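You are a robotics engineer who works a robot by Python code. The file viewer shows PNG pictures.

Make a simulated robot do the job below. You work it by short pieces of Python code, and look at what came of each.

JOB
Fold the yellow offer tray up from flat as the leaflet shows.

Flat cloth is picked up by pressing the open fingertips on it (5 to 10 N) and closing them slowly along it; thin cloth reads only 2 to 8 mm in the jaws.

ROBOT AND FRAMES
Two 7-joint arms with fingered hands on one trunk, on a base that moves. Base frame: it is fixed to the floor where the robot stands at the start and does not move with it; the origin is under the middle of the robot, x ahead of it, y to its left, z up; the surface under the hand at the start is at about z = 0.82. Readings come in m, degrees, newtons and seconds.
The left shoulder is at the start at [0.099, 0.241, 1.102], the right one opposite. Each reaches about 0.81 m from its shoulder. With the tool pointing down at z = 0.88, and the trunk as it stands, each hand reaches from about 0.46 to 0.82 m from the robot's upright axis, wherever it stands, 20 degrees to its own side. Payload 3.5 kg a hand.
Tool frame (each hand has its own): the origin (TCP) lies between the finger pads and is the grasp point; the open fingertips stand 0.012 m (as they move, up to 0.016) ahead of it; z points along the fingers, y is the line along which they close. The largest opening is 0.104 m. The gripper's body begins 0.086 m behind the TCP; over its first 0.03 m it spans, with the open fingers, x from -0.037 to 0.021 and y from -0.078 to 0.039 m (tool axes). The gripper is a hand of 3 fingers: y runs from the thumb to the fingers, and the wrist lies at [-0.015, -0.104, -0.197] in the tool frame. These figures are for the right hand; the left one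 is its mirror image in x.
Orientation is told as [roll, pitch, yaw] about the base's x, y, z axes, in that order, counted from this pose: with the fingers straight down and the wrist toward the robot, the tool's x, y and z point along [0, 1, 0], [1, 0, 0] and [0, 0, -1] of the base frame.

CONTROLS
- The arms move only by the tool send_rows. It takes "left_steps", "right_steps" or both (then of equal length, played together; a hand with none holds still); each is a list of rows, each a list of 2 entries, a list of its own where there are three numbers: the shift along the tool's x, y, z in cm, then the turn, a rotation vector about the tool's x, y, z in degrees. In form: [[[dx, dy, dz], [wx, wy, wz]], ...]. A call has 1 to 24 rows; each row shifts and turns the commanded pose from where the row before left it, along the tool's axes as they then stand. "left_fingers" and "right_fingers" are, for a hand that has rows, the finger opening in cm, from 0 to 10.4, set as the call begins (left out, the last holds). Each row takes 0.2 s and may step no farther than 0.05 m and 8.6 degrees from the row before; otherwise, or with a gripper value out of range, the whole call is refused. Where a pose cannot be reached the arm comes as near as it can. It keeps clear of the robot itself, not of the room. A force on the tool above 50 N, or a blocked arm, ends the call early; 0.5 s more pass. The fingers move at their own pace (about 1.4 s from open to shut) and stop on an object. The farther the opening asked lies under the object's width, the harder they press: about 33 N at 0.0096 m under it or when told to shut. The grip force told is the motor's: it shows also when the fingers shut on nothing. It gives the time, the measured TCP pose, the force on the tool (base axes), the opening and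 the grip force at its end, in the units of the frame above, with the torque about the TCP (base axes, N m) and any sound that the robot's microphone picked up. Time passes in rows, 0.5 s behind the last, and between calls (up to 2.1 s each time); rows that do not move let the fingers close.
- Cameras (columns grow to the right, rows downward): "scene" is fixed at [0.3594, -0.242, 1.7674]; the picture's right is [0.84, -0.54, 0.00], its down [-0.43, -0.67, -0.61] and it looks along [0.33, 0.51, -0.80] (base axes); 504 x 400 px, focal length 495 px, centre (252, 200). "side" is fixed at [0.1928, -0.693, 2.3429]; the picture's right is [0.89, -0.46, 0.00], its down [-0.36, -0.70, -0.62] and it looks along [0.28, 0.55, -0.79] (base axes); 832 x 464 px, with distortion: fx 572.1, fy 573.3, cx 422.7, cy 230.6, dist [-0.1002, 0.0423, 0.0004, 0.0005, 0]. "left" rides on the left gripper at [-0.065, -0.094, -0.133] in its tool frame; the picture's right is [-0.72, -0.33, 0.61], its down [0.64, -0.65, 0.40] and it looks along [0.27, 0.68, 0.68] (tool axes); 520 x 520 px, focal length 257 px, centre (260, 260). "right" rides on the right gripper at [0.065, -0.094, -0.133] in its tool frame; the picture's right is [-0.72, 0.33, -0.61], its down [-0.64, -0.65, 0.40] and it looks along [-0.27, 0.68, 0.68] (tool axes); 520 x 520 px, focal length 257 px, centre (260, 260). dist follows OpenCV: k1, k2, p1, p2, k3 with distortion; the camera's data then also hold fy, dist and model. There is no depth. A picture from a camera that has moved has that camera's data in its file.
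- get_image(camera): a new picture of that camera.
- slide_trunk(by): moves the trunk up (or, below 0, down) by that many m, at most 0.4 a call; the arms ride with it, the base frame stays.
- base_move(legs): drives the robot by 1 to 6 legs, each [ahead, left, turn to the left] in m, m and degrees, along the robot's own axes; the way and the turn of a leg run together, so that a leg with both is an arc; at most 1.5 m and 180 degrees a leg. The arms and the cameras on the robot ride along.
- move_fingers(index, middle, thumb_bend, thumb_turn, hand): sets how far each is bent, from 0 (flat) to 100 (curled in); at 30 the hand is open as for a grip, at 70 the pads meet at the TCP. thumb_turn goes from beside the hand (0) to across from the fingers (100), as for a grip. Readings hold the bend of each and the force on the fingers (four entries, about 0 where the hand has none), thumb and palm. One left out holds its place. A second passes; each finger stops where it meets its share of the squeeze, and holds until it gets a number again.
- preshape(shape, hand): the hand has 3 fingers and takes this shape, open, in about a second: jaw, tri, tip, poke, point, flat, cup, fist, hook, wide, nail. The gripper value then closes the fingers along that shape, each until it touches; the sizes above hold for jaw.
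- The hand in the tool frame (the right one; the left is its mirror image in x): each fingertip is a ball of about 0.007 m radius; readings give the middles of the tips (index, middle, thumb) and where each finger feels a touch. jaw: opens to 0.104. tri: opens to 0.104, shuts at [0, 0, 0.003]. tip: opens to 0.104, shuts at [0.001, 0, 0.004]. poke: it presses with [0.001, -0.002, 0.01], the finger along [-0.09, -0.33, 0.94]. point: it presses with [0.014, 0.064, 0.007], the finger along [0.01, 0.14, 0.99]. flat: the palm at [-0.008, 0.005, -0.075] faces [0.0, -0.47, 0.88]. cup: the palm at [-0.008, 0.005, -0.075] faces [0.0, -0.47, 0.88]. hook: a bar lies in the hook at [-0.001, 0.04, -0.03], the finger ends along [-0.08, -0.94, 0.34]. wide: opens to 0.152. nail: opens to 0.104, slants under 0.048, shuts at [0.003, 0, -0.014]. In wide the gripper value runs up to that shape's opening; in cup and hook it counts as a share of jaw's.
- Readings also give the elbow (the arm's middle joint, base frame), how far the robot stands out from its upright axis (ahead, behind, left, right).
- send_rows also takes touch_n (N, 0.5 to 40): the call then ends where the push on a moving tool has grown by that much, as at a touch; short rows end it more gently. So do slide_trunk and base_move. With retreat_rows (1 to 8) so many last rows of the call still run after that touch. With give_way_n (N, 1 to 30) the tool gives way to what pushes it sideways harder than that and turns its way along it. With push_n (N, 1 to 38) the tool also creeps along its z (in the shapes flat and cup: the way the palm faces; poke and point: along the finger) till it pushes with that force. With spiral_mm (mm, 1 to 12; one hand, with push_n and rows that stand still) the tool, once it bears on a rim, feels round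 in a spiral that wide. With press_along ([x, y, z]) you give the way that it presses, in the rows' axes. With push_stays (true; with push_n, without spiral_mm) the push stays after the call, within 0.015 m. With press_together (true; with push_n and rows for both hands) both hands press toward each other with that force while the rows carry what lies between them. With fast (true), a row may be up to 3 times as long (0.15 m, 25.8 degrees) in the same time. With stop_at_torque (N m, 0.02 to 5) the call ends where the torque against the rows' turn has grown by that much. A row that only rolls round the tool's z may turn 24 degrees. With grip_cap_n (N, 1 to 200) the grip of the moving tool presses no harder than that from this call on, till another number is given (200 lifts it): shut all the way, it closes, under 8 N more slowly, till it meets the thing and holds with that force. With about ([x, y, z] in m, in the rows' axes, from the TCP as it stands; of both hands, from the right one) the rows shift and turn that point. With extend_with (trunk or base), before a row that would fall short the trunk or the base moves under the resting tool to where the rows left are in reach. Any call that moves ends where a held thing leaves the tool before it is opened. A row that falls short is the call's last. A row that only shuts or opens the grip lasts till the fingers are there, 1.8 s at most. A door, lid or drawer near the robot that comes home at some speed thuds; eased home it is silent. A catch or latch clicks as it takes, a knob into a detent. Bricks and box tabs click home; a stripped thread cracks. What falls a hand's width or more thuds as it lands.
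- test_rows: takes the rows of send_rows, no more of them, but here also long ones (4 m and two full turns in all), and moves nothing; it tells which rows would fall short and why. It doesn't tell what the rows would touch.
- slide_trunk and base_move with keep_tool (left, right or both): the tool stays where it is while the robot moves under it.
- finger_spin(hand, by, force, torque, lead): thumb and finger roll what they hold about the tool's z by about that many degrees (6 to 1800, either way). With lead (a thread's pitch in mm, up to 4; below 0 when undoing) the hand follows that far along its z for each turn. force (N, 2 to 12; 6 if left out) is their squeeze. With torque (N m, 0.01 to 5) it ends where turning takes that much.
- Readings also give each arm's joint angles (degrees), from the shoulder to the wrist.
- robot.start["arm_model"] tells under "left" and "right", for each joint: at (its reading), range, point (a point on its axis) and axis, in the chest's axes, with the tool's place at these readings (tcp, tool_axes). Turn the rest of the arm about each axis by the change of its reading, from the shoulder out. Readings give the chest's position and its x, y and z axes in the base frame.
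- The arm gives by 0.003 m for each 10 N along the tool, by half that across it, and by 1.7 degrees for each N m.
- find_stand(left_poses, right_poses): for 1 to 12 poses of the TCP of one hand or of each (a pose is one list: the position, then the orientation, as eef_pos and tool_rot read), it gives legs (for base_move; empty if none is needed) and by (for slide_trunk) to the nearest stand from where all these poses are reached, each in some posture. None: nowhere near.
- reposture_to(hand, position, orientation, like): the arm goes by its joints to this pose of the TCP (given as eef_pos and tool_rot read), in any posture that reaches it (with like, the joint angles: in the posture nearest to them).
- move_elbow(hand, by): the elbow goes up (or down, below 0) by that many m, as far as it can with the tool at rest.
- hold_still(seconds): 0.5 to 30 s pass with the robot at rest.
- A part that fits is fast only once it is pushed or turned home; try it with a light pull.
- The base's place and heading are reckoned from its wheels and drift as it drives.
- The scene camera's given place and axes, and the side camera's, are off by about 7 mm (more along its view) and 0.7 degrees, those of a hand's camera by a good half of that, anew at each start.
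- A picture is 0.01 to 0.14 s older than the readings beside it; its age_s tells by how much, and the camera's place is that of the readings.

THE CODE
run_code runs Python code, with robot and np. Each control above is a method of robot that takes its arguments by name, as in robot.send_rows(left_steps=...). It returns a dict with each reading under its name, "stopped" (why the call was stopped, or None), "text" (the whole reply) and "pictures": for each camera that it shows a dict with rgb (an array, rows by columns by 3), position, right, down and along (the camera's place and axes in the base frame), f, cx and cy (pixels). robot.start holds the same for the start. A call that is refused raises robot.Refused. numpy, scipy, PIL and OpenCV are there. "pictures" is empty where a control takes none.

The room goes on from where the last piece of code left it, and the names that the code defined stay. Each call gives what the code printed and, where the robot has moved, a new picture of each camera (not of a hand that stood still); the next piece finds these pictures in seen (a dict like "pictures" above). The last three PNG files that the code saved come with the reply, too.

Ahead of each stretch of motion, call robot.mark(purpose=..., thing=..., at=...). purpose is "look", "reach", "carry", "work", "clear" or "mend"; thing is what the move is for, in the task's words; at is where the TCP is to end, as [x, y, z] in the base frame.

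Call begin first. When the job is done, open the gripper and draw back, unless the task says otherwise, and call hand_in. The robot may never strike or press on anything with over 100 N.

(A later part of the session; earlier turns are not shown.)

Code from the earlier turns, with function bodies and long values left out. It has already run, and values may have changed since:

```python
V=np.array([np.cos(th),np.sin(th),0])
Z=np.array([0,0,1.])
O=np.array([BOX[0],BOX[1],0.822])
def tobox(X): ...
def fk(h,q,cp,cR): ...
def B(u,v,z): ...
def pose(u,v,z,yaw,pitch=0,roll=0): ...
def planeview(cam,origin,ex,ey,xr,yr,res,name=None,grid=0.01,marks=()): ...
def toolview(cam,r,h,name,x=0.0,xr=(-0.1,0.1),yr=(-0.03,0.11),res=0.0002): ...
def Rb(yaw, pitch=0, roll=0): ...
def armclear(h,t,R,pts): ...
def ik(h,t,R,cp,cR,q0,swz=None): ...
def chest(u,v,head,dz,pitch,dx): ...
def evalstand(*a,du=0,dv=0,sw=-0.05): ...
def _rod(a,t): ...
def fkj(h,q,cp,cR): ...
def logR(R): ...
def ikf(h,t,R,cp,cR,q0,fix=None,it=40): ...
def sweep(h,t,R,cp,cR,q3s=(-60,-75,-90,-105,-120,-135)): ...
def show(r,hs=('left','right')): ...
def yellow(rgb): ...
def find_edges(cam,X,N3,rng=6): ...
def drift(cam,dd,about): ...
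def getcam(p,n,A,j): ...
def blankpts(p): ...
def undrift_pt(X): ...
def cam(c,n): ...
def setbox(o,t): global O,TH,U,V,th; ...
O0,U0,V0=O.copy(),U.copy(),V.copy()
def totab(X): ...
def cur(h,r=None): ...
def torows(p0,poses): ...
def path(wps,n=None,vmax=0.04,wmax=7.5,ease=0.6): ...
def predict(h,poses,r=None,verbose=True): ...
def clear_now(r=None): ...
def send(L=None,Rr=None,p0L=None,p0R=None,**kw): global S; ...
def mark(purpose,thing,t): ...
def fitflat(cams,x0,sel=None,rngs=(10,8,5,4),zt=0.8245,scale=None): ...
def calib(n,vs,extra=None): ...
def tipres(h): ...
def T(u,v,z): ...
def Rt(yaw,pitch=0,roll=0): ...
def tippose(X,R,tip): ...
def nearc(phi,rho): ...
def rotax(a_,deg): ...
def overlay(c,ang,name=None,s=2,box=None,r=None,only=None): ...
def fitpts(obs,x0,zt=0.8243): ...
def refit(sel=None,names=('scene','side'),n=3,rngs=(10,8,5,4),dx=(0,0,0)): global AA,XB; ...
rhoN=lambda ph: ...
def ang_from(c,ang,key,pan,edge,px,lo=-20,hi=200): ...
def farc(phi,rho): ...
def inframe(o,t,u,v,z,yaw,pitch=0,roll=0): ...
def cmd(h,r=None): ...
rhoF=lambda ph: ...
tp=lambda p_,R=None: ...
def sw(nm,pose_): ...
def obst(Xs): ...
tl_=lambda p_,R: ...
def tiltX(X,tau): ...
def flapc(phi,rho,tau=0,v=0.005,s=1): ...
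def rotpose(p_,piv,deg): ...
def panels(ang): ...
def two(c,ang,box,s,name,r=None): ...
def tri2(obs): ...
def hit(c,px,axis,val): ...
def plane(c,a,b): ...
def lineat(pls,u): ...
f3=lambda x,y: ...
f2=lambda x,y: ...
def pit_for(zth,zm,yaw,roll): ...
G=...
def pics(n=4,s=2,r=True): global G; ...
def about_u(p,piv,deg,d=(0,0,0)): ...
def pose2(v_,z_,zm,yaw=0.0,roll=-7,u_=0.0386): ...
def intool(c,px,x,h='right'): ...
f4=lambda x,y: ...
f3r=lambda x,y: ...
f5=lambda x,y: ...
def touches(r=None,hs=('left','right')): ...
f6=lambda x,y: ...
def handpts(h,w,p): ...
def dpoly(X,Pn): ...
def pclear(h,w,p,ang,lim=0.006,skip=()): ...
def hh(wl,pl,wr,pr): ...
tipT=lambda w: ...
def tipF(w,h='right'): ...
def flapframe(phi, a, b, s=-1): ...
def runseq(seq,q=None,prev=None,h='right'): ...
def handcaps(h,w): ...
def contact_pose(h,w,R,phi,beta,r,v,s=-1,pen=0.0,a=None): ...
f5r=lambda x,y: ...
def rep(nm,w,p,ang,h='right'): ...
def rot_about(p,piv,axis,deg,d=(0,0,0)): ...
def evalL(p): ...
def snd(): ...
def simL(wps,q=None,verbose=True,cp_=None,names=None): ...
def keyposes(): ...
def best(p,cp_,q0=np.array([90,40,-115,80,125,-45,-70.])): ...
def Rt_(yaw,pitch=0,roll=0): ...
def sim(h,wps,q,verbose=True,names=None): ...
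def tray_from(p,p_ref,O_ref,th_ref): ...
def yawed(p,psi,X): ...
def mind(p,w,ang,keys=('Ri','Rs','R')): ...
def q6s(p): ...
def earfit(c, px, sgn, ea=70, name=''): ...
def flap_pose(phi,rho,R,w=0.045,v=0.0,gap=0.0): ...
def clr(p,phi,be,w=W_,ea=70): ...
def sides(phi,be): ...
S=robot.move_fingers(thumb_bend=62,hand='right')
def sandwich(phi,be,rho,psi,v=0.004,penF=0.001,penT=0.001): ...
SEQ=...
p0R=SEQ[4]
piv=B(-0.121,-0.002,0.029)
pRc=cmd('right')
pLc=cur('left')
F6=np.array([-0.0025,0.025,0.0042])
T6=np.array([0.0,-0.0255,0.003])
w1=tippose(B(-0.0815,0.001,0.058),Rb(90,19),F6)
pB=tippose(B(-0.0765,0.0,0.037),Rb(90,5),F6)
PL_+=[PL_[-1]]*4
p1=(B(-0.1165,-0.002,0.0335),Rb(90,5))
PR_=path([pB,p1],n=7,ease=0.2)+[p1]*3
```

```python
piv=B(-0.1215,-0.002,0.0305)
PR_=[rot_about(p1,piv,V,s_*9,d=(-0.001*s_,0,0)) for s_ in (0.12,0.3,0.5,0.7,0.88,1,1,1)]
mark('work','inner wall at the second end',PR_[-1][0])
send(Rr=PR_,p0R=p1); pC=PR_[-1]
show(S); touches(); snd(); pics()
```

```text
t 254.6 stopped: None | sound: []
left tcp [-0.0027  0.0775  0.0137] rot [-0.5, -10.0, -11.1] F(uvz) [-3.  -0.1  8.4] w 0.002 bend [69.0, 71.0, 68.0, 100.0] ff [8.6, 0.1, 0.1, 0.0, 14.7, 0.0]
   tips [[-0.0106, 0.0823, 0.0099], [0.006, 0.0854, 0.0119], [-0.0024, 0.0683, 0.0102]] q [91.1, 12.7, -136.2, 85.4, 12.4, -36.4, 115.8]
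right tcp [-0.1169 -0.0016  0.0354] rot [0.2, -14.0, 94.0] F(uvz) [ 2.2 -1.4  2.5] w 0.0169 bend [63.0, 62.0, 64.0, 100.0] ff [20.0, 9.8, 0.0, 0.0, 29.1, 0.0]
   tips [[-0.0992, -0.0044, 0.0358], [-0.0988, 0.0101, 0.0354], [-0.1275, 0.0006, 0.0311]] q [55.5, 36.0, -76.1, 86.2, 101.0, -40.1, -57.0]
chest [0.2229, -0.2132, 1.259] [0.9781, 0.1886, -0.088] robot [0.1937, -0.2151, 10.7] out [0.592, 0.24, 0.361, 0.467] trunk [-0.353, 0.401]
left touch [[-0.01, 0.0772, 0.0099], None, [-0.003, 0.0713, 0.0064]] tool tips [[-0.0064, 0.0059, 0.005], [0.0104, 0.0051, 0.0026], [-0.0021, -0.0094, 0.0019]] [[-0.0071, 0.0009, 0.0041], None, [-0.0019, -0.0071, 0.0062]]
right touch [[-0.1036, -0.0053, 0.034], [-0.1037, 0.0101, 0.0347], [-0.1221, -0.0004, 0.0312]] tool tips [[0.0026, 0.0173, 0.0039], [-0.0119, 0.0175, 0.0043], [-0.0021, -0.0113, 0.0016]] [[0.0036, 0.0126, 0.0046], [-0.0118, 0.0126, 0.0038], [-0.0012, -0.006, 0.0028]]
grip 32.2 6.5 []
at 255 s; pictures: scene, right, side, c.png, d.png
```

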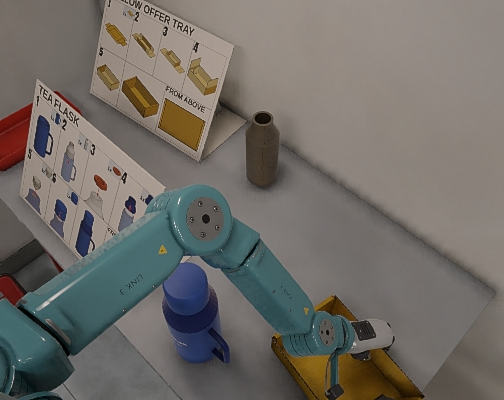

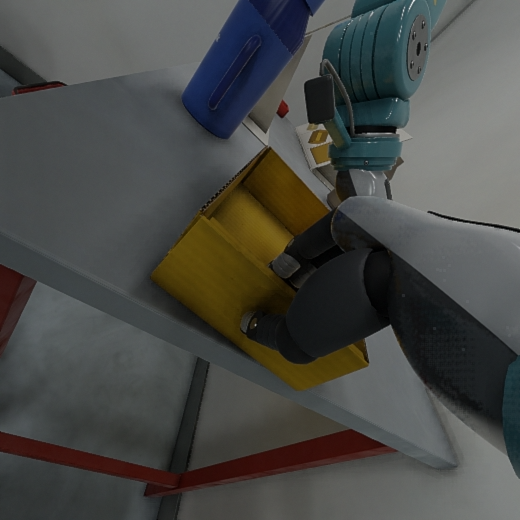

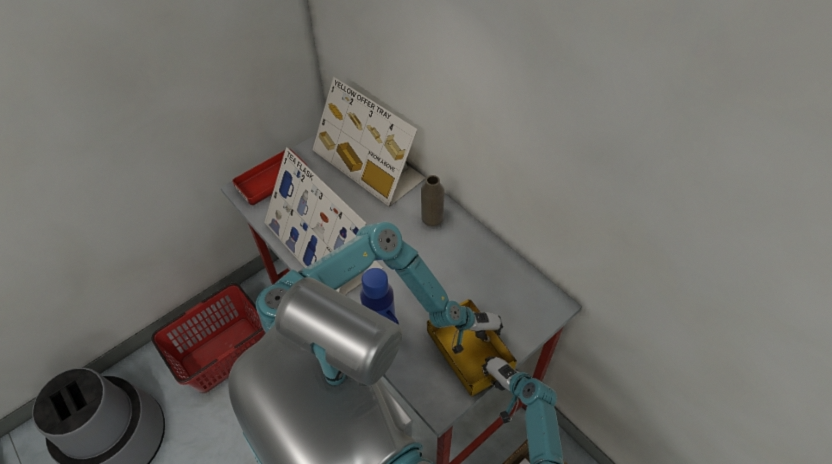

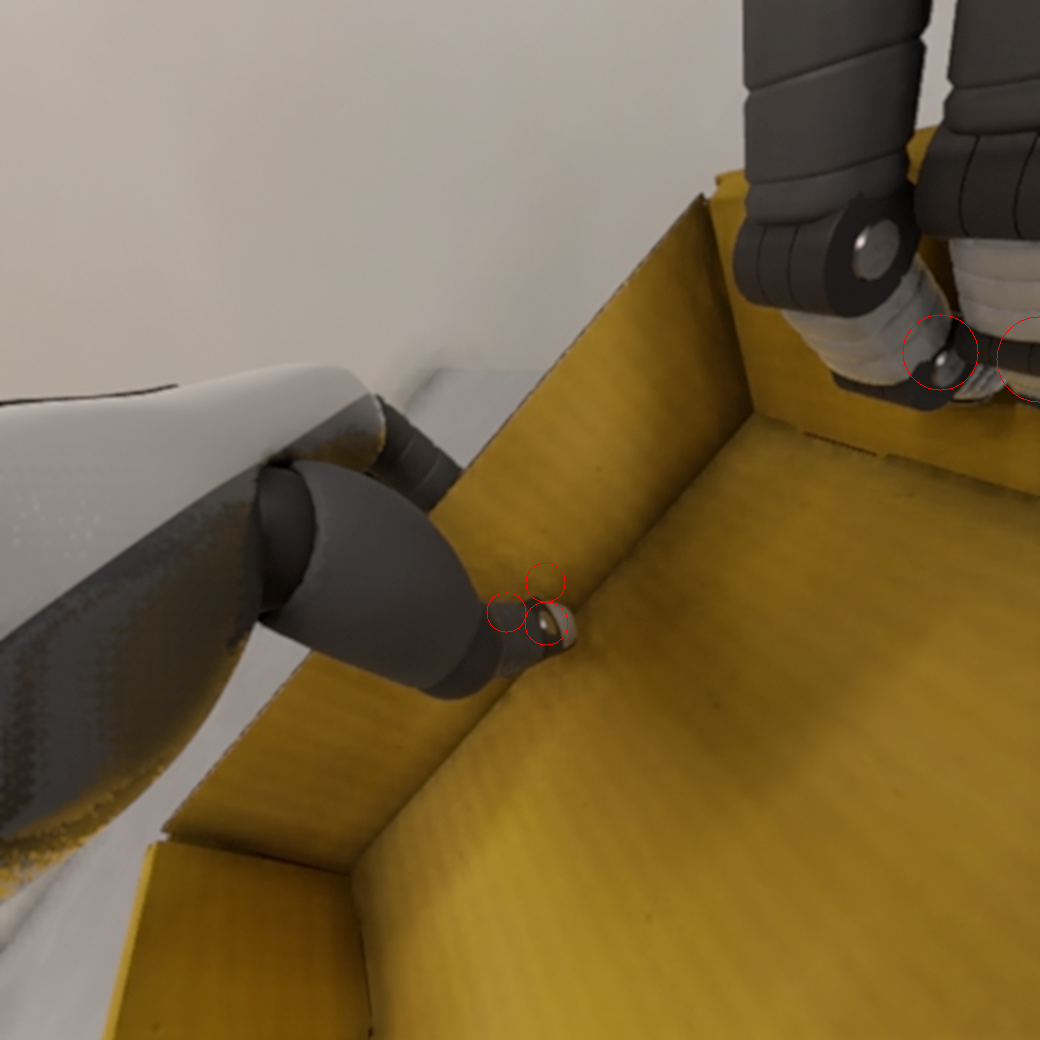

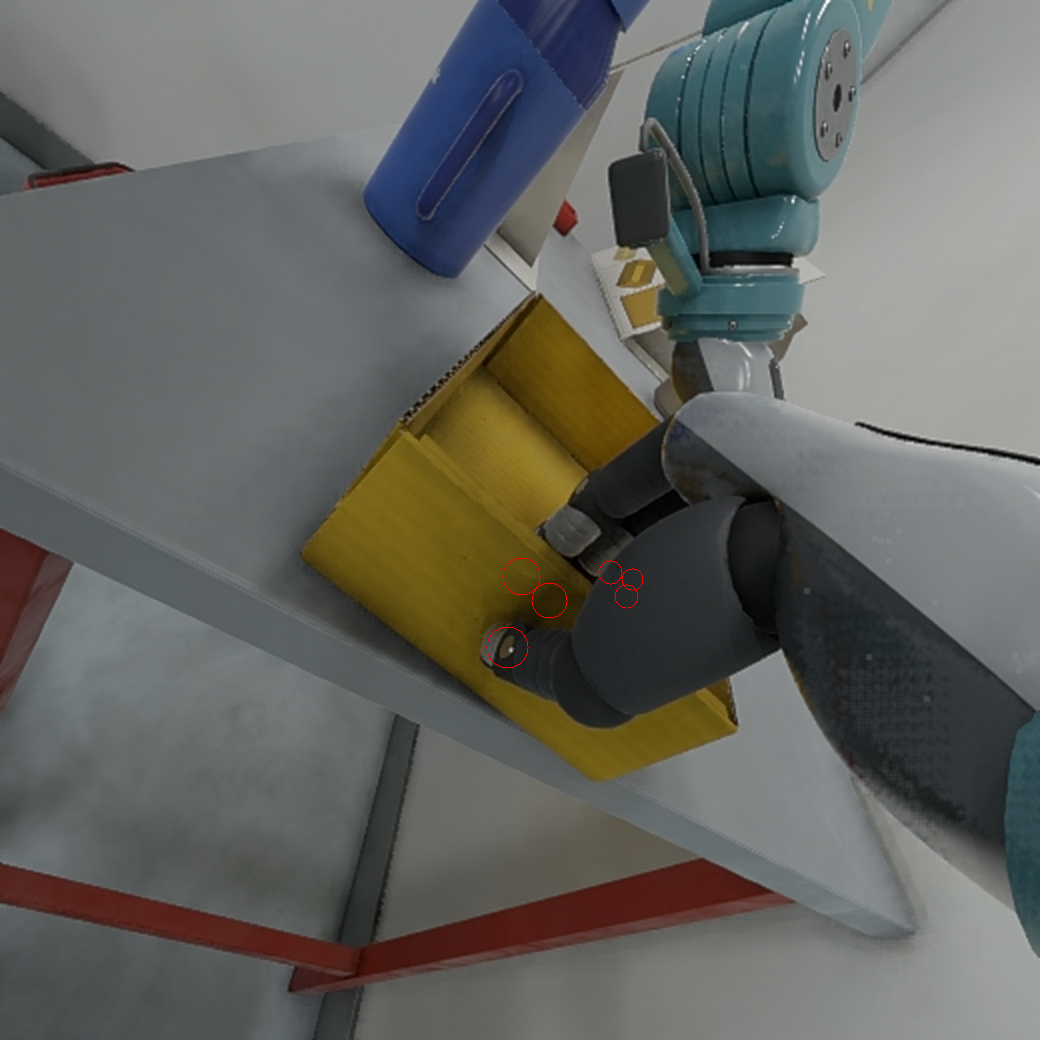

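```python
piv=B(-0.1225,-0.002,0.0305)
PR_=[rot_about(pC,piv,V,s_*8,d=(0.002*s_,0,0.002*s_)) for s_ in (0.12,0.3,0.5,0.7,0.88,1,1,1)]
mark('work','inner wall at the second end',PR_[-1][0])
send(Rr=PR_,p0R=pC); pC=PR_[-1]
show(S); touches(); snd(); pics()
```

```text
t 256.3 stopped: None | sound: []
left tcp [0.     0.078  0.0142] rot [-0.5, -9.9, -11.0] F(uvz) [-0.6  0.7  8.4] w 0.002 bend [69.0, 71.0, 68.0, 100.0] ff [9.4, 0.0, 0.0, 0.0, 16.3, 0.1]
   tips [[-0.0079, 0.0829, 0.0103], [0.0087, 0.086, 0.0124], [0.0014, 0.0698, 0.0106]] q [91.2, 12.8, -136.3, 85.4, 12.5, -36.4, 115.7]
right tcp [-0.1176 -0.0006  0.0355] rot [0.3, -21.7, 93.5] F(uvz) [-1.9 -2.1  0.5] w 0.0119 bend [69.0, 68.0, 66.0, 100.0] ff [17.4, 7.6, 0.0, 0.1, 27.0, 0.0]
   tips [[-0.1076, -0.0047, 0.0365], [-0.1068, 0.0108, 0.0365], [-0.1247, 0.0, 0.0316]] q [48.7, 36.6, -68.9, 83.9, 110.7, -40.2, -70.5]
chest [0.2234, -0.2134, 1.2589] [0.9781, 0.1887, -0.0884] robot [0.1937, -0.2151, 10.7] out [0.592, 0.24, 0.361, 0.474] trunk [-0.353, 0.401]
left touch [[-0.0075, 0.0781, 0.0105], None, [-0.0014, 0.0723, 0.0058]] tool tips [[-0.0064, 0.0059, 0.005], [0.0104, 0.0051, 0.0026], [-0.0007, -0.0088, 0.0021]] [[-0.0072, 0.0013, 0.004], None, [-0.0028, -0.0066, 0.0074]]
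right touch [[-0.1107, -0.0045, 0.0377], [-0.1115, 0.011, 0.0369], [-0.1202, 0.0002, 0.0319]] tool tips [[0.0041, 0.0097, 0.0028], [-0.0114, 0.0104, 0.003], [-0.0006, -0.008, 0.001]] [[0.0039, 0.0072, 0.0005], [-0.0116, 0.0062, 0.0009], [-0.0008, -0.0038, 0.0024]]
grip 32.2 7.1 []
at 256 s; pictures: scene, right, side, c.png, d.png
```

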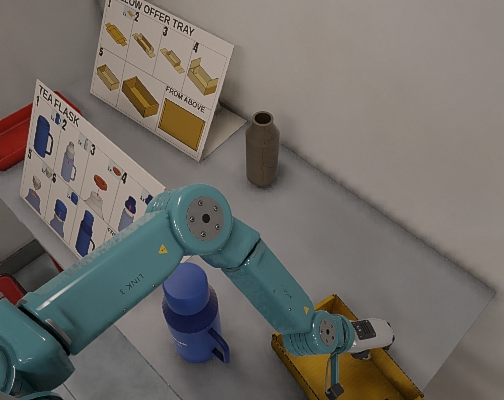

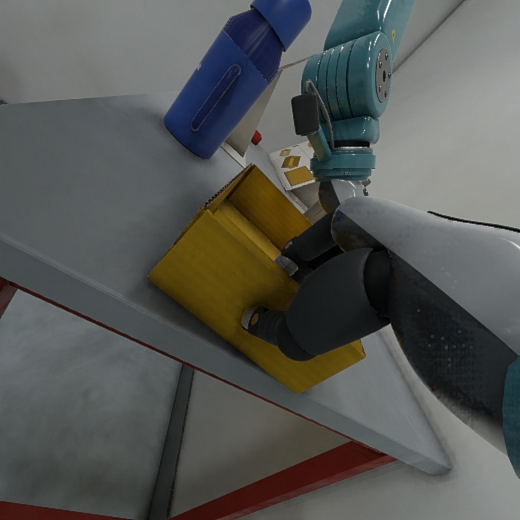

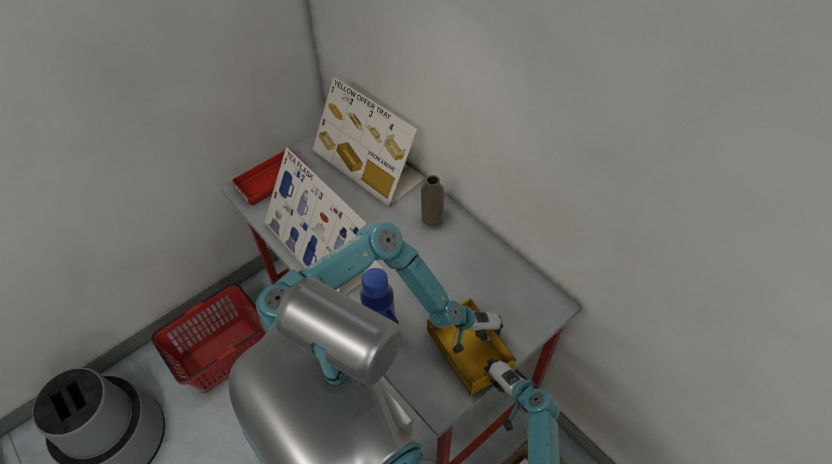

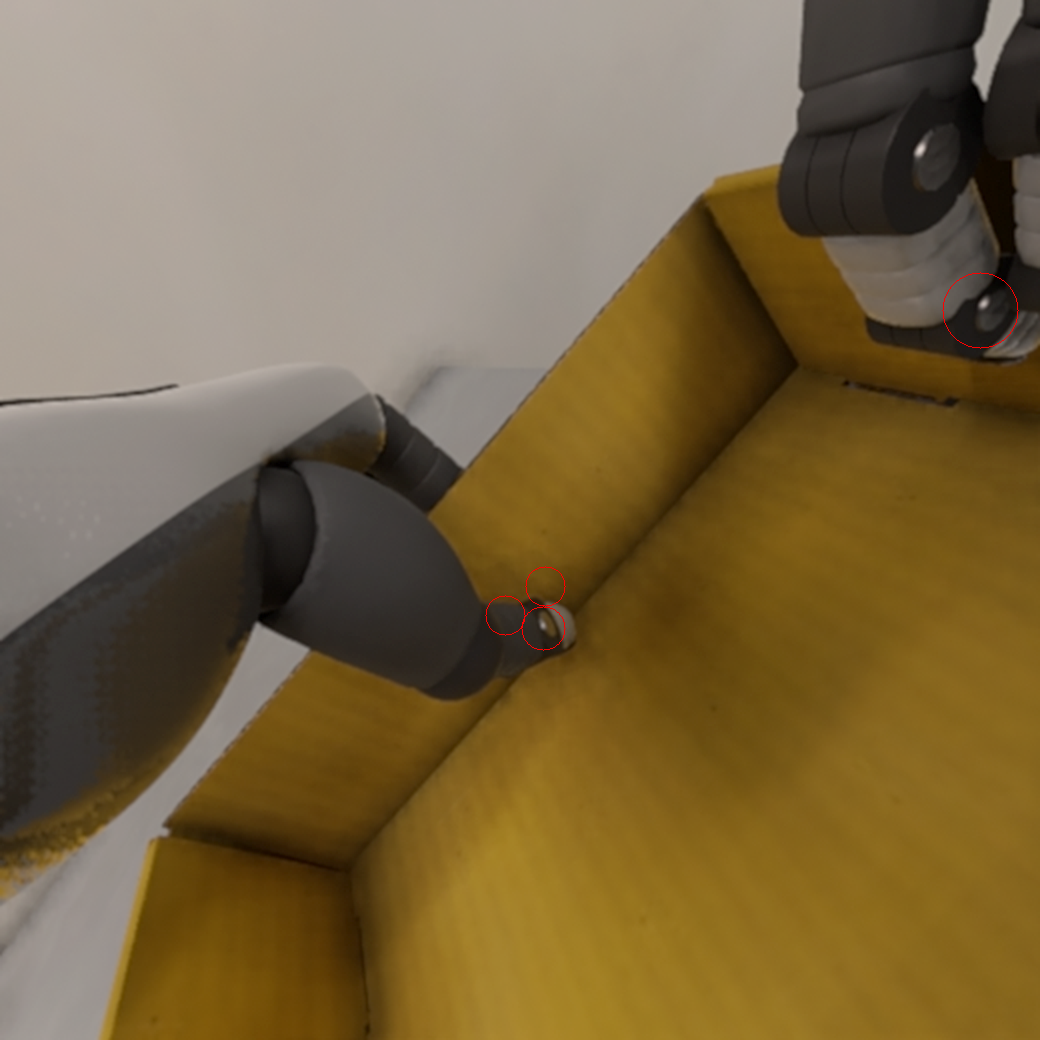

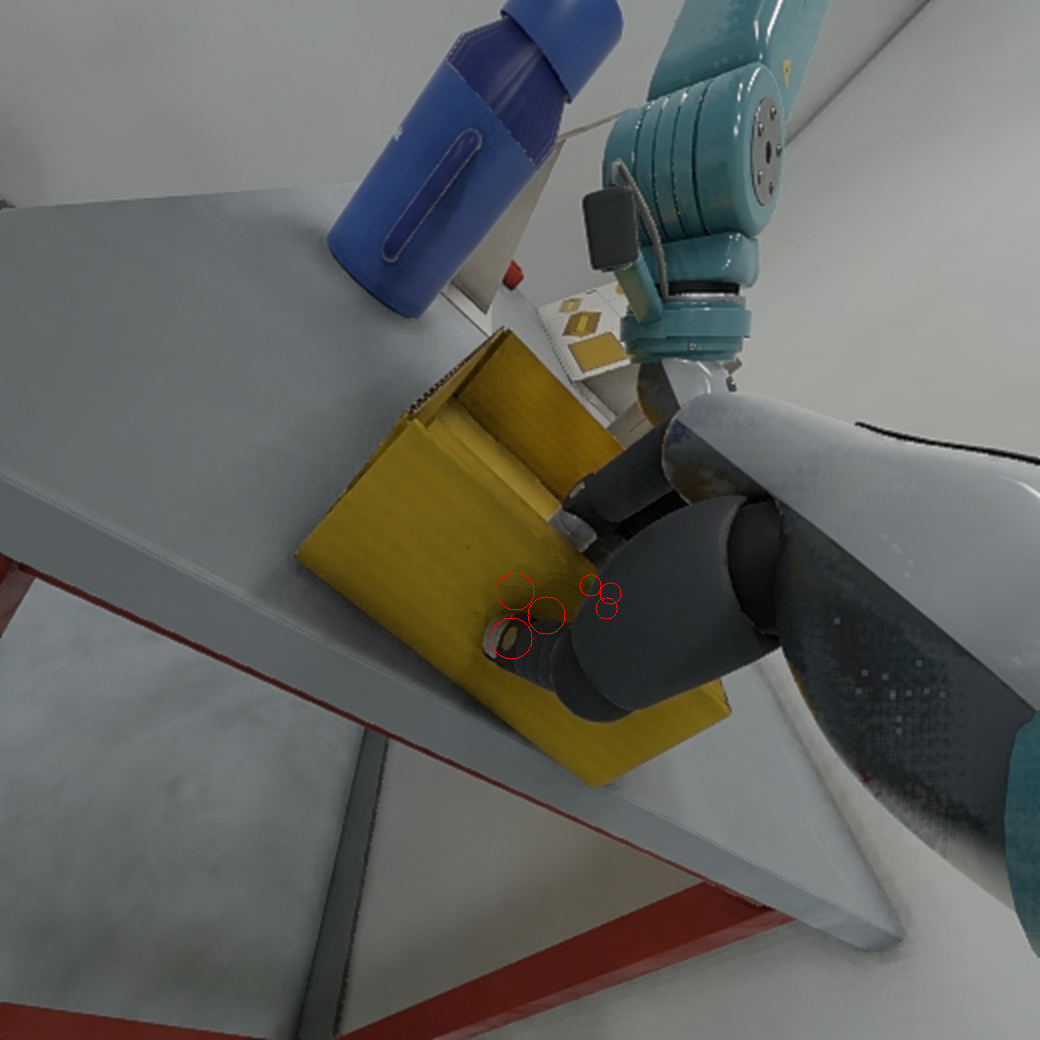

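```python
import inspect
print(pC)
print(cur('right'))
print(cmd('right'))
show(S)
touches()
```

```text
(array([ 0.6468, -0.1886,  0.8588]), array([[-0.998 , -0.0579, -0.0234],
       [-0.0625,  0.9254,  0.3739],
       [-0.    ,  0.3746, -0.9272]]))
(array([ 0.6483, -0.1895,  0.8575]), array([[-0.998 , -0.0567, -0.0278],
       [-0.063 ,  0.9274,  0.3687],
       [ 0.0049,  0.3697, -0.9291]]))
(array([ 0.6486, -0.1891,  0.8573]), array([[-0.998 , -0.0569, -0.0288],
       [-0.0636,  0.9253,  0.3739],
       [ 0.0054,  0.375 , -0.927 ]]))
t 256.3 stopped: None | sound: []
left tcp [0.     0.078  0.0142] rot [-0.5, -9.9, -11.0] F(uvz) [-0.6  0.7  8.4] w 0.002 bend [69.0, 71.0, 68.0, 100.0] ff [9.4, 0.0, 0.0, 0.0, 16.3, 0.1]
   tips [[-0.0079, 0.0829, 0.0103], [0.0087, 0.086, 0.0124], [0.0014, 0.0698, 0.0106]] q [91.2, 12.8, -136.3, 85.4, 12.5, -36.4, 115.7]
right tcp [-0.1176 -0.0006  0.0355] rot [0.3, -21.7, 93.5] F(uvz) [-1.9 -2.1  0.5] w 0.0119 bend [69.0, 68.0, 66.0, 100.0] ff [17.4, 7.6, 0.0, 0.1, 27.0, 0.0]
   tips [[-0.1076, -0.0047, 0.0365], [-0.1068, 0.0108, 0.0365], [-0.1247, 0.0, 0.0316]] q [48.7, 36.6, -68.9, 83.9, 110.7, -40.2, -70.5]
chest [0.2234, -0.2134, 1.2589] [0.9781, 0.1887, -0.0884] robot [0.1937, -0.2151, 10.7] out [0.592, 0.24, 0.361, 0.474] trunk [-0.353, 0.401]
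left touch [[-0.0075, 0.0781, 0.0105], None, [-0.0014, 0.0723, 0.0058]] tool tips [[-0.0064, 0.0059, 0.005], [0.0104, 0.0051, 0.0026], [-0.0007, -0.0088, 0.0021]] [[-0.0072, 0.0013, 0.004], None, [-0.0028, -0.0066, 0.0074]]
right touch [[-0.1107, -0.0045, 0.0377], [-0.1115, 0.011, 0.0369], [-0.1202, 0.0002, 0.0319]] tool tips [[0.0041, 0.0097, 0.0028], [-0.0114, 0.0104, 0.003], [-0.0006, -0.008, 0.001]] [[0.0039, 0.0072, 0.0005], [-0.0116, 0.0062, 0.0009], [-0.0008, -0.0038, 0.0024]]
at 256 s; pictures: none, as the robot has not moved
```

```python
pics(4,2,r=False)
from PIL import Image
im=G['scene']['rgb'] if isinstance(G['scene'],dict) else None
print(type(G['scene']), list(G['scene'].keys()) if isinstance(G['scene'],dict) else None)
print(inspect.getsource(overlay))
```

```text
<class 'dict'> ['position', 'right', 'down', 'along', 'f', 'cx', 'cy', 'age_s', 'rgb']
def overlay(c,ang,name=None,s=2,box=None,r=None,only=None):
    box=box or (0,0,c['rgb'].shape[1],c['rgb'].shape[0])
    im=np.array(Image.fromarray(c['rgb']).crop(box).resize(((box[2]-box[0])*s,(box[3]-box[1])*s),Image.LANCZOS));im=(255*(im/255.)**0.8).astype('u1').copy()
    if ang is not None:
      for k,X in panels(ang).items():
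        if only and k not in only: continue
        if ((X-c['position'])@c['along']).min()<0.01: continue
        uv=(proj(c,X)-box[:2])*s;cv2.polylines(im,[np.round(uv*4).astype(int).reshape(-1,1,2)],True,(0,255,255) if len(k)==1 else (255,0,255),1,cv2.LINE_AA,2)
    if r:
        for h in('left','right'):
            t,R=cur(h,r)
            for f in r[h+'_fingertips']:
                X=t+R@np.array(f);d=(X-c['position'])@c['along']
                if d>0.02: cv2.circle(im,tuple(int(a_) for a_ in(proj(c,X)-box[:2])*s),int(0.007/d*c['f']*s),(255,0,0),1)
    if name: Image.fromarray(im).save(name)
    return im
at 256 s; pictures: c.png, d.png
```

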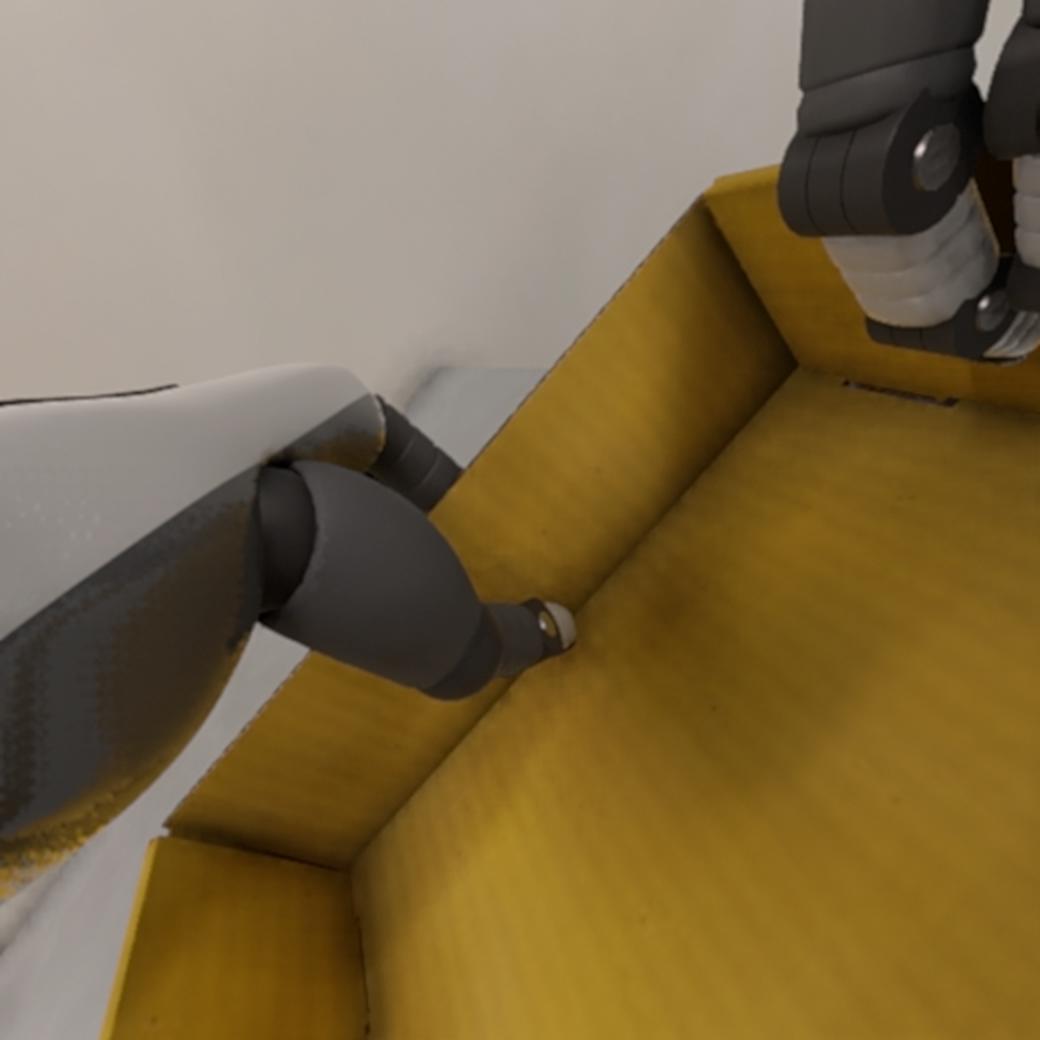

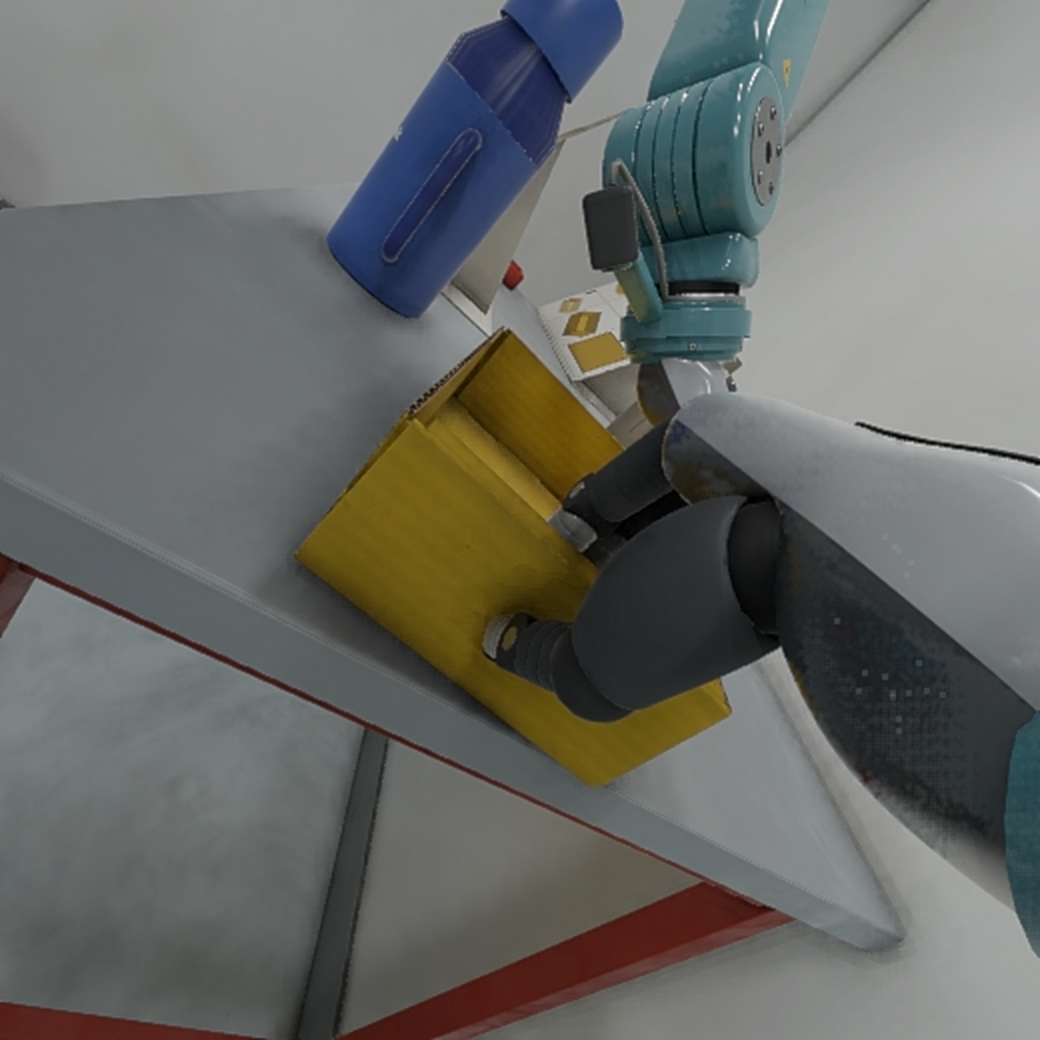

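```python
piv=B(-0.1205,0,0.031)
for tot in (-20,-27,-34):
    ps=[rot_about(pC,piv,V,tot*s,d=(0,0,-0.003*s)) for s in np.linspace(0,1,9)[1:]]
    r=robot.test_rows(right_steps=torows(pC,ps))
    print(tot,r['text'][:300])
    print(hh(None,cur('left'),None,ps[-1]) if False else '')
```

```text
-20 every row is in reach
right fingertips at the last pose, as now bent (base frame): [[0.642, -0.177, 0.851], [0.657, -0.175, 0.851], [0.648, -0.194, 0.852]]

-27 every row is in reach
right fingertips at the last pose, as now bent (base frame): [[0.642, -0.176, 0.849], [0.657, -0.174, 0.849], [0.648, -0.194, 0.852]]

-34 every row is in reach
right fingertips at the last pose, as now bent (base frame): [[0.642, -0.177, 0.847], [0.657, -0.175, 0.847], [0.648, -0.193, 0.852]]

at 256 s; pictures: scene, side
```

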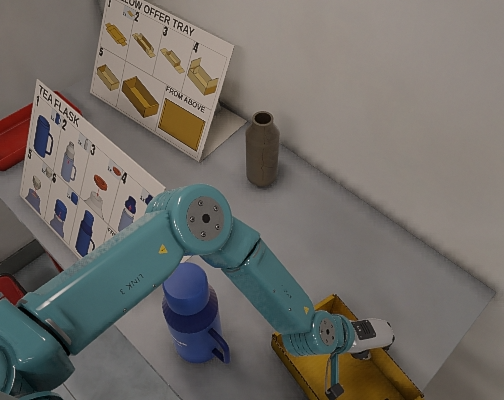

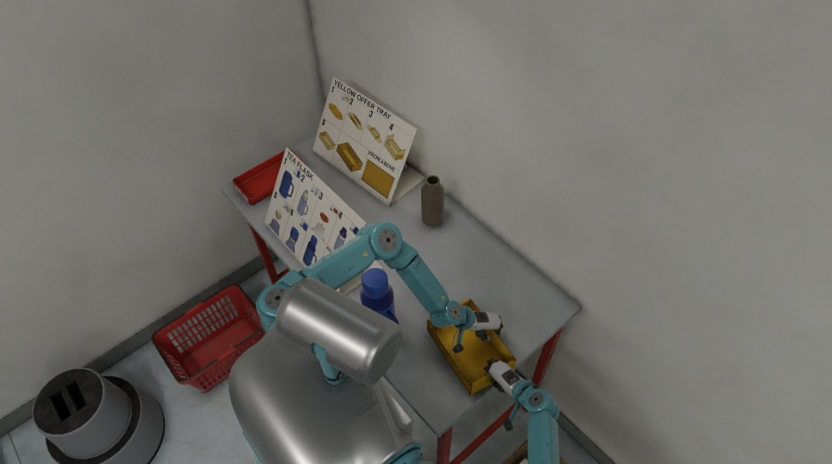

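```python
for tot in (0,-20,-27,-34):
    p=rot_about(pC,piv,V,tot,d=(0,0,-0.003))
    print(tot,hh(0.0,cur('left'),0.01,p))
```

```text
0 (0.06, 'cam', 'idx_prox')
-20 (0.04, 'cam', 'body')
-27 (0.03, 'cam', 'body')
-34 (0.021, 'cam', 'body')
at 256 s; pictures: none, as the robot has not moved
```

```python
ps=[rot_about(pC,piv,V,-26*s,d=(0,0,-0.0025*s)) for s in (lambda x:x-0.36*np.sin(2*np.pi*x)/(2*np.pi))(np.linspace(0,1,11)[1:])]
mark('work','second inner wall, tabs into the slots',ps[-1][0])
send(Rr=ps,p0R=pC,right_fingers=0,grip_cap_n=12)
pD=ps[-1]
show(S);touches(hs=('right',));snd()
pics(3,2,r=False)
```

```text
t 258.8 stopped: None | sound: []
left tcp [0.     0.0778 0.0141] rot [-0.3, -10.2, -11.0] F(uvz) [-0.3  0.9  8.4] w 0.002 bend [69.0, 71.0, 68.0, 100.0] ff [8.9, 0.2, 0.0, 0.0, 15.1, 0.0]
   tips [[-0.0079, 0.0827, 0.0103], [0.0087, 0.0858, 0.0124], [0.0014, 0.0696, 0.0105]] q [91.1, 12.8, -136.2, 85.4, 12.4, -36.4, 115.8]
right tcp [-0.1133 -0.0015  0.0337] rot [0.1, 3.6, 93.4] F(uvz) [-2.2 -2.1  6.4] w 0.011 bend [70.0, 69.0, 66.0, 100.0] ff [6.3, 1.1, 0.0, 0.0, 9.3, 0.1]
   tips [[-0.1055, -0.007, 0.0312], [-0.1042, 0.01, 0.0309], [-0.1249, -0.0017, 0.0323]] q [67.3, 29.8, -87.4, 87.1, 83.4, -47.9, -31.4]
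chest [0.2229, -0.2134, 1.2589] [0.9781, 0.1887, -0.088] robot [0.1937, -0.2151, 10.7] out [0.592, 0.24, 0.361, 0.431] trunk [-0.353, 0.401]
right touch [[-0.1084, -0.0081, 0.0319], [-0.1102, 0.0092, 0.0309], [-0.1185, -0.0015, 0.0321]] tool tips [[0.0055, 0.008, 0.002], [-0.0115, 0.0093, 0.0022], [0.0002, -0.0115, 0.0021]] [[0.0066, 0.005, 0.0015], [-0.0107, 0.0033, 0.0026], [0.0, -0.0051, 0.0019]]
grip 12.2 7.2 ['heard: click, click']
at 259 s; pictures: scene, right, side, c.png, d.png
```

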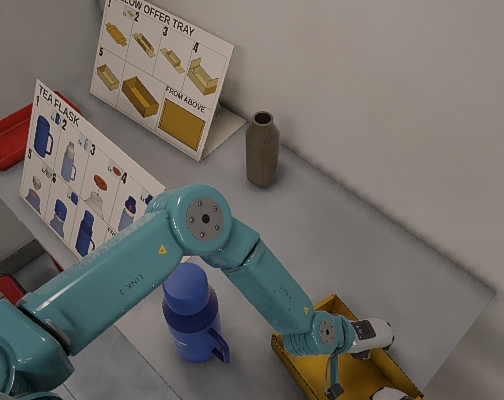

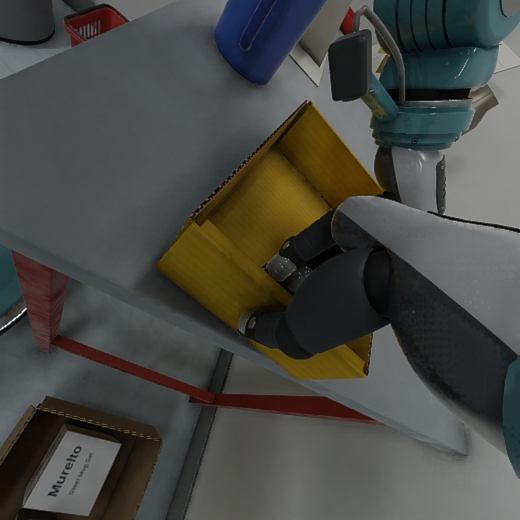

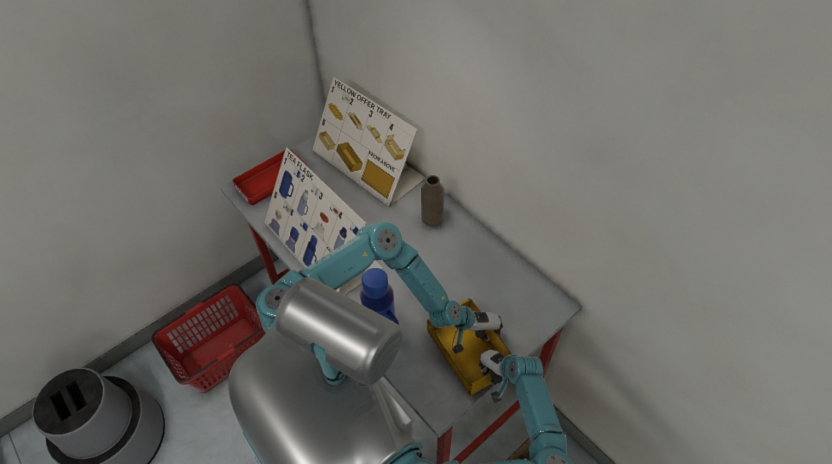

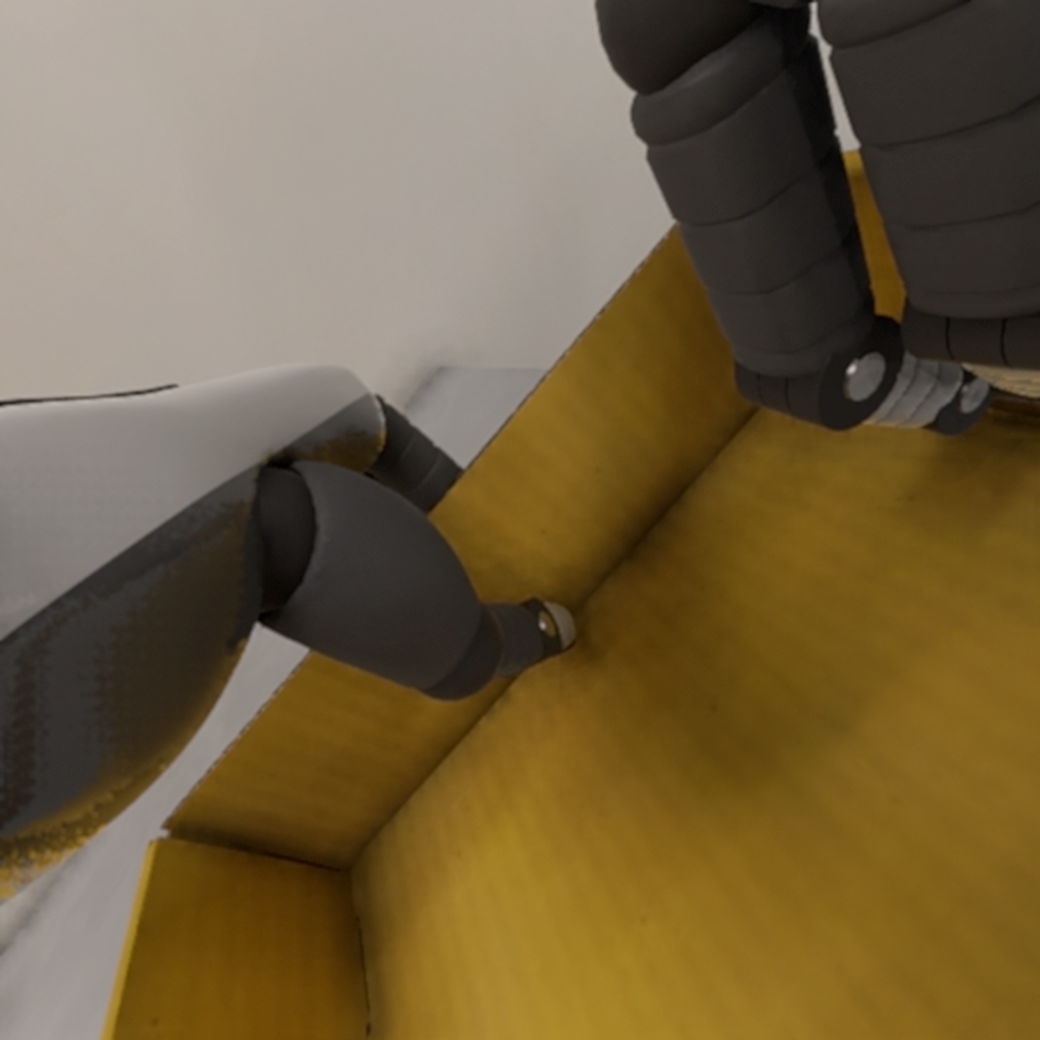

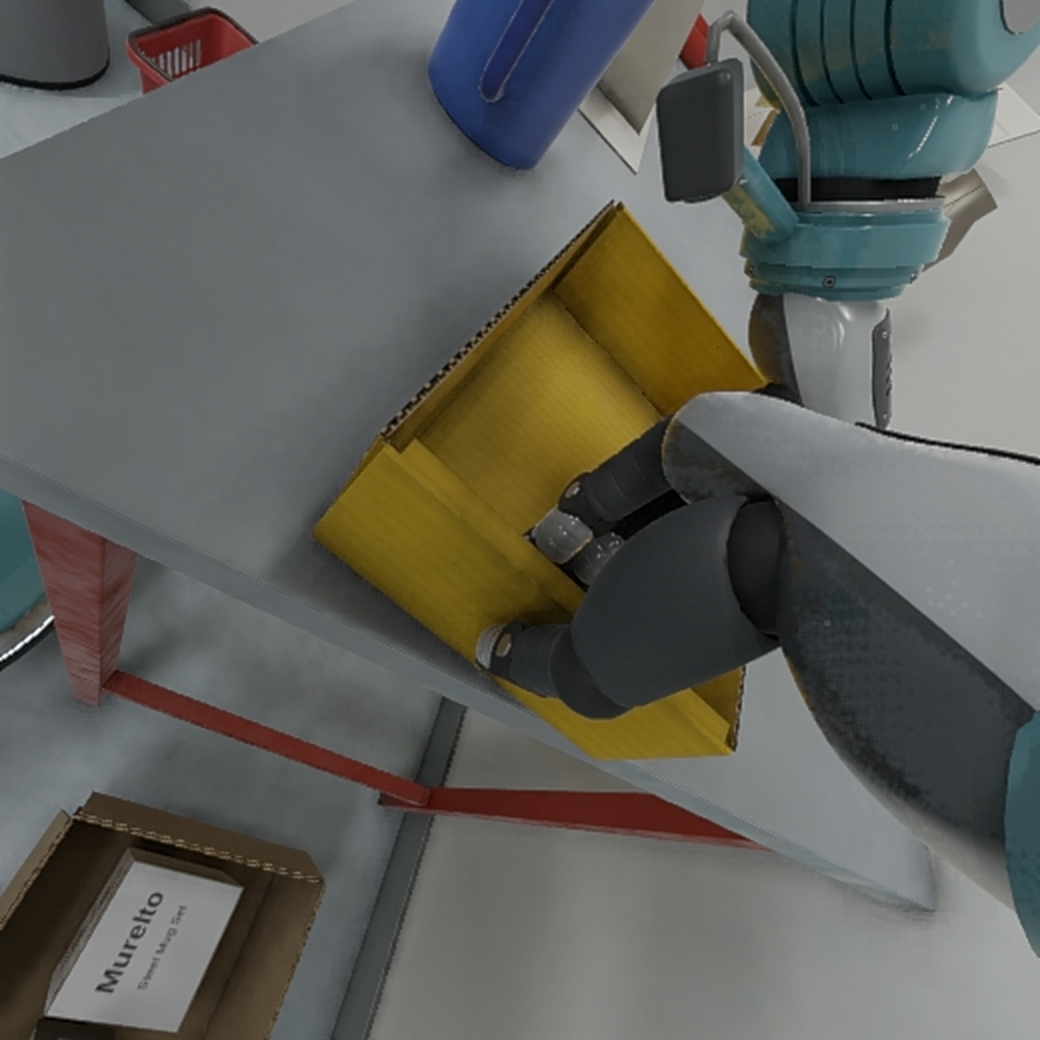

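```python
clear_now()
print(O0,O,totab(cur('left')[0]),totab(cur('right')[0]),cmd('left'))
```

```text
left clear {'flask': 0.036} elbow [ 0.1097 -0.2168  0.3942]
right clear {} elbow [-0.537  -0.3004  0.3085]
[0.716  0.0751 0.822 ] [ 0.6415 -0.0721  0.822 ] [-0.139  -0.0304  0.0141] [-0.2369 -0.1283  0.0337] (array([ 0.7193, -0.0672,  0.8336]), array([[ 0.1944,  0.9647,  0.1777],
       [ 0.9809, -0.1906, -0.0382],
       [-0.003 ,  0.1817, -0.9833]]))
at 259 s; pictures: none, as the robot has not moved
```

```python
cp=np.array(S['chest position']);cR=np.array(S['chest axes']).T
pL=cmd('left');RL=pL[1]
qL=S['left_joint angles']
l1=(pL[0]+0.010*Z,RL)
l2=(pL[0]+0.095*Z,RL)
for end in [T(0.0,-0.01,0.22),T(0.05,0.0,0.25),T(0.10,0.0,0.27),T(-0.02,-0.03,0.24)]:
    for Re in [RL,Rt_(10,10),Rt_(0,20)]:
        print(totab(end));o=sim('left',[pL,l1,l2,(end,Re)],qL,verbose=False);print('   ',np.round(o[-1][0]),o[-1][1:],o[-2][2])
        r=robot.test_rows(left_steps=torows(pL,path([pL,l1,l2,(end,Re)])));print('   ',r['text'].split('\n')[0][:200])
```

```text
[-0.   -0.01  0.22]
    [ 130.   37. -147.  108.   42.  -21.   87.] (21.043764140070007, (0.083, 'flask'), 0.00012803867269073376) (0.048, 'flask')
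    every row is in reach
[-0.   -0.01  0.22]
    [ 127.   26. -141.  110.   51.  -55.  114.] (39.432839544187196, (0.093, 'flask'), 5.428220810085999e-06) (0.048, 'flask')
    every row is in reach
[-0.   -0.01  0.22]
    [ 123.   34. -140.  117.   28.  -57.  118.] (39.64191670908724, (0.078, 'flask'), 1.9400008950675814e-06) (0.048, 'flask')
    every row is in reach
[ 0.05 -0.    0.25]
    [ 134.   45. -147.  105.   67.  -18.   56.] (18.481505693980765, (0.081, 'flask'), 0.00018504870982314982) (0.048, 'flask')
    every row is in reach
[ 0.05 -0.    0.25]
    [ 135.   32. -147.  110.   54.  -48.  107.] (38.822608803785386, (0.093, 'flask'), 8.424796443845183e-06) (0.048, 'flask')
    every row is in reach
[ 0.05 -0.    0.25]
    [ 132.   41. -145.  117.   30.  -49.  112.] (38.988869882354734, (0.074, 'flask'), 4.0922284892441105e-06) (0.048, 'flask')
    every row is in reach
[0.1  0.   0.27]
    [ 137.   53. -147.  102.   89.  -21.   28.] (18.674012153835616, (0.075, 'flask'), 0.00019071347728074597) (0.048, 'flask')
    every row is in reach
[0.1  0.   0.27]
    [ 138.   42. -147.  110.   56.  -47.   95.] (38.477698423349736, (0.085, 'flask'), 1.7371296334569513e-05) (0.048, 'flask')
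    every row is in reach
[0.1  0.   0.27]
    [ 137.   51. -147.  117.   33.  -44.  100.] (38.608316869867274, (0.068, 'flask'), 1.287777347888345e-05) (0.048, 'flask')
    every row is in reach
[-0.02 -0.03  0.24]
    [ 134.   35. -147.  113.   43.  -24.   91.] (24.36380428030678, (0.089, 'flask'), 0.00019671637861734732) (0.048, 'flask')
    every row is in reach
[-0.02 -0.03  0.24]
    [ 130.   25. -138.  114.   55.  -59.  115.] (39.93214668132698, (0.095, 'flask'), 6.079464679930311e-06) (0.048, 'flask')
    every row is in reach
[-0.02 -0.03  0.24]
    [ 127.   32. -138.  122.   32.  -61.  119.] (40.16296966196104, (0.089, 'flask'), 2.699278392356193e-06) (0.048, 'flask')
    every row is in reach
at 259 s; pictures: scene, side
```

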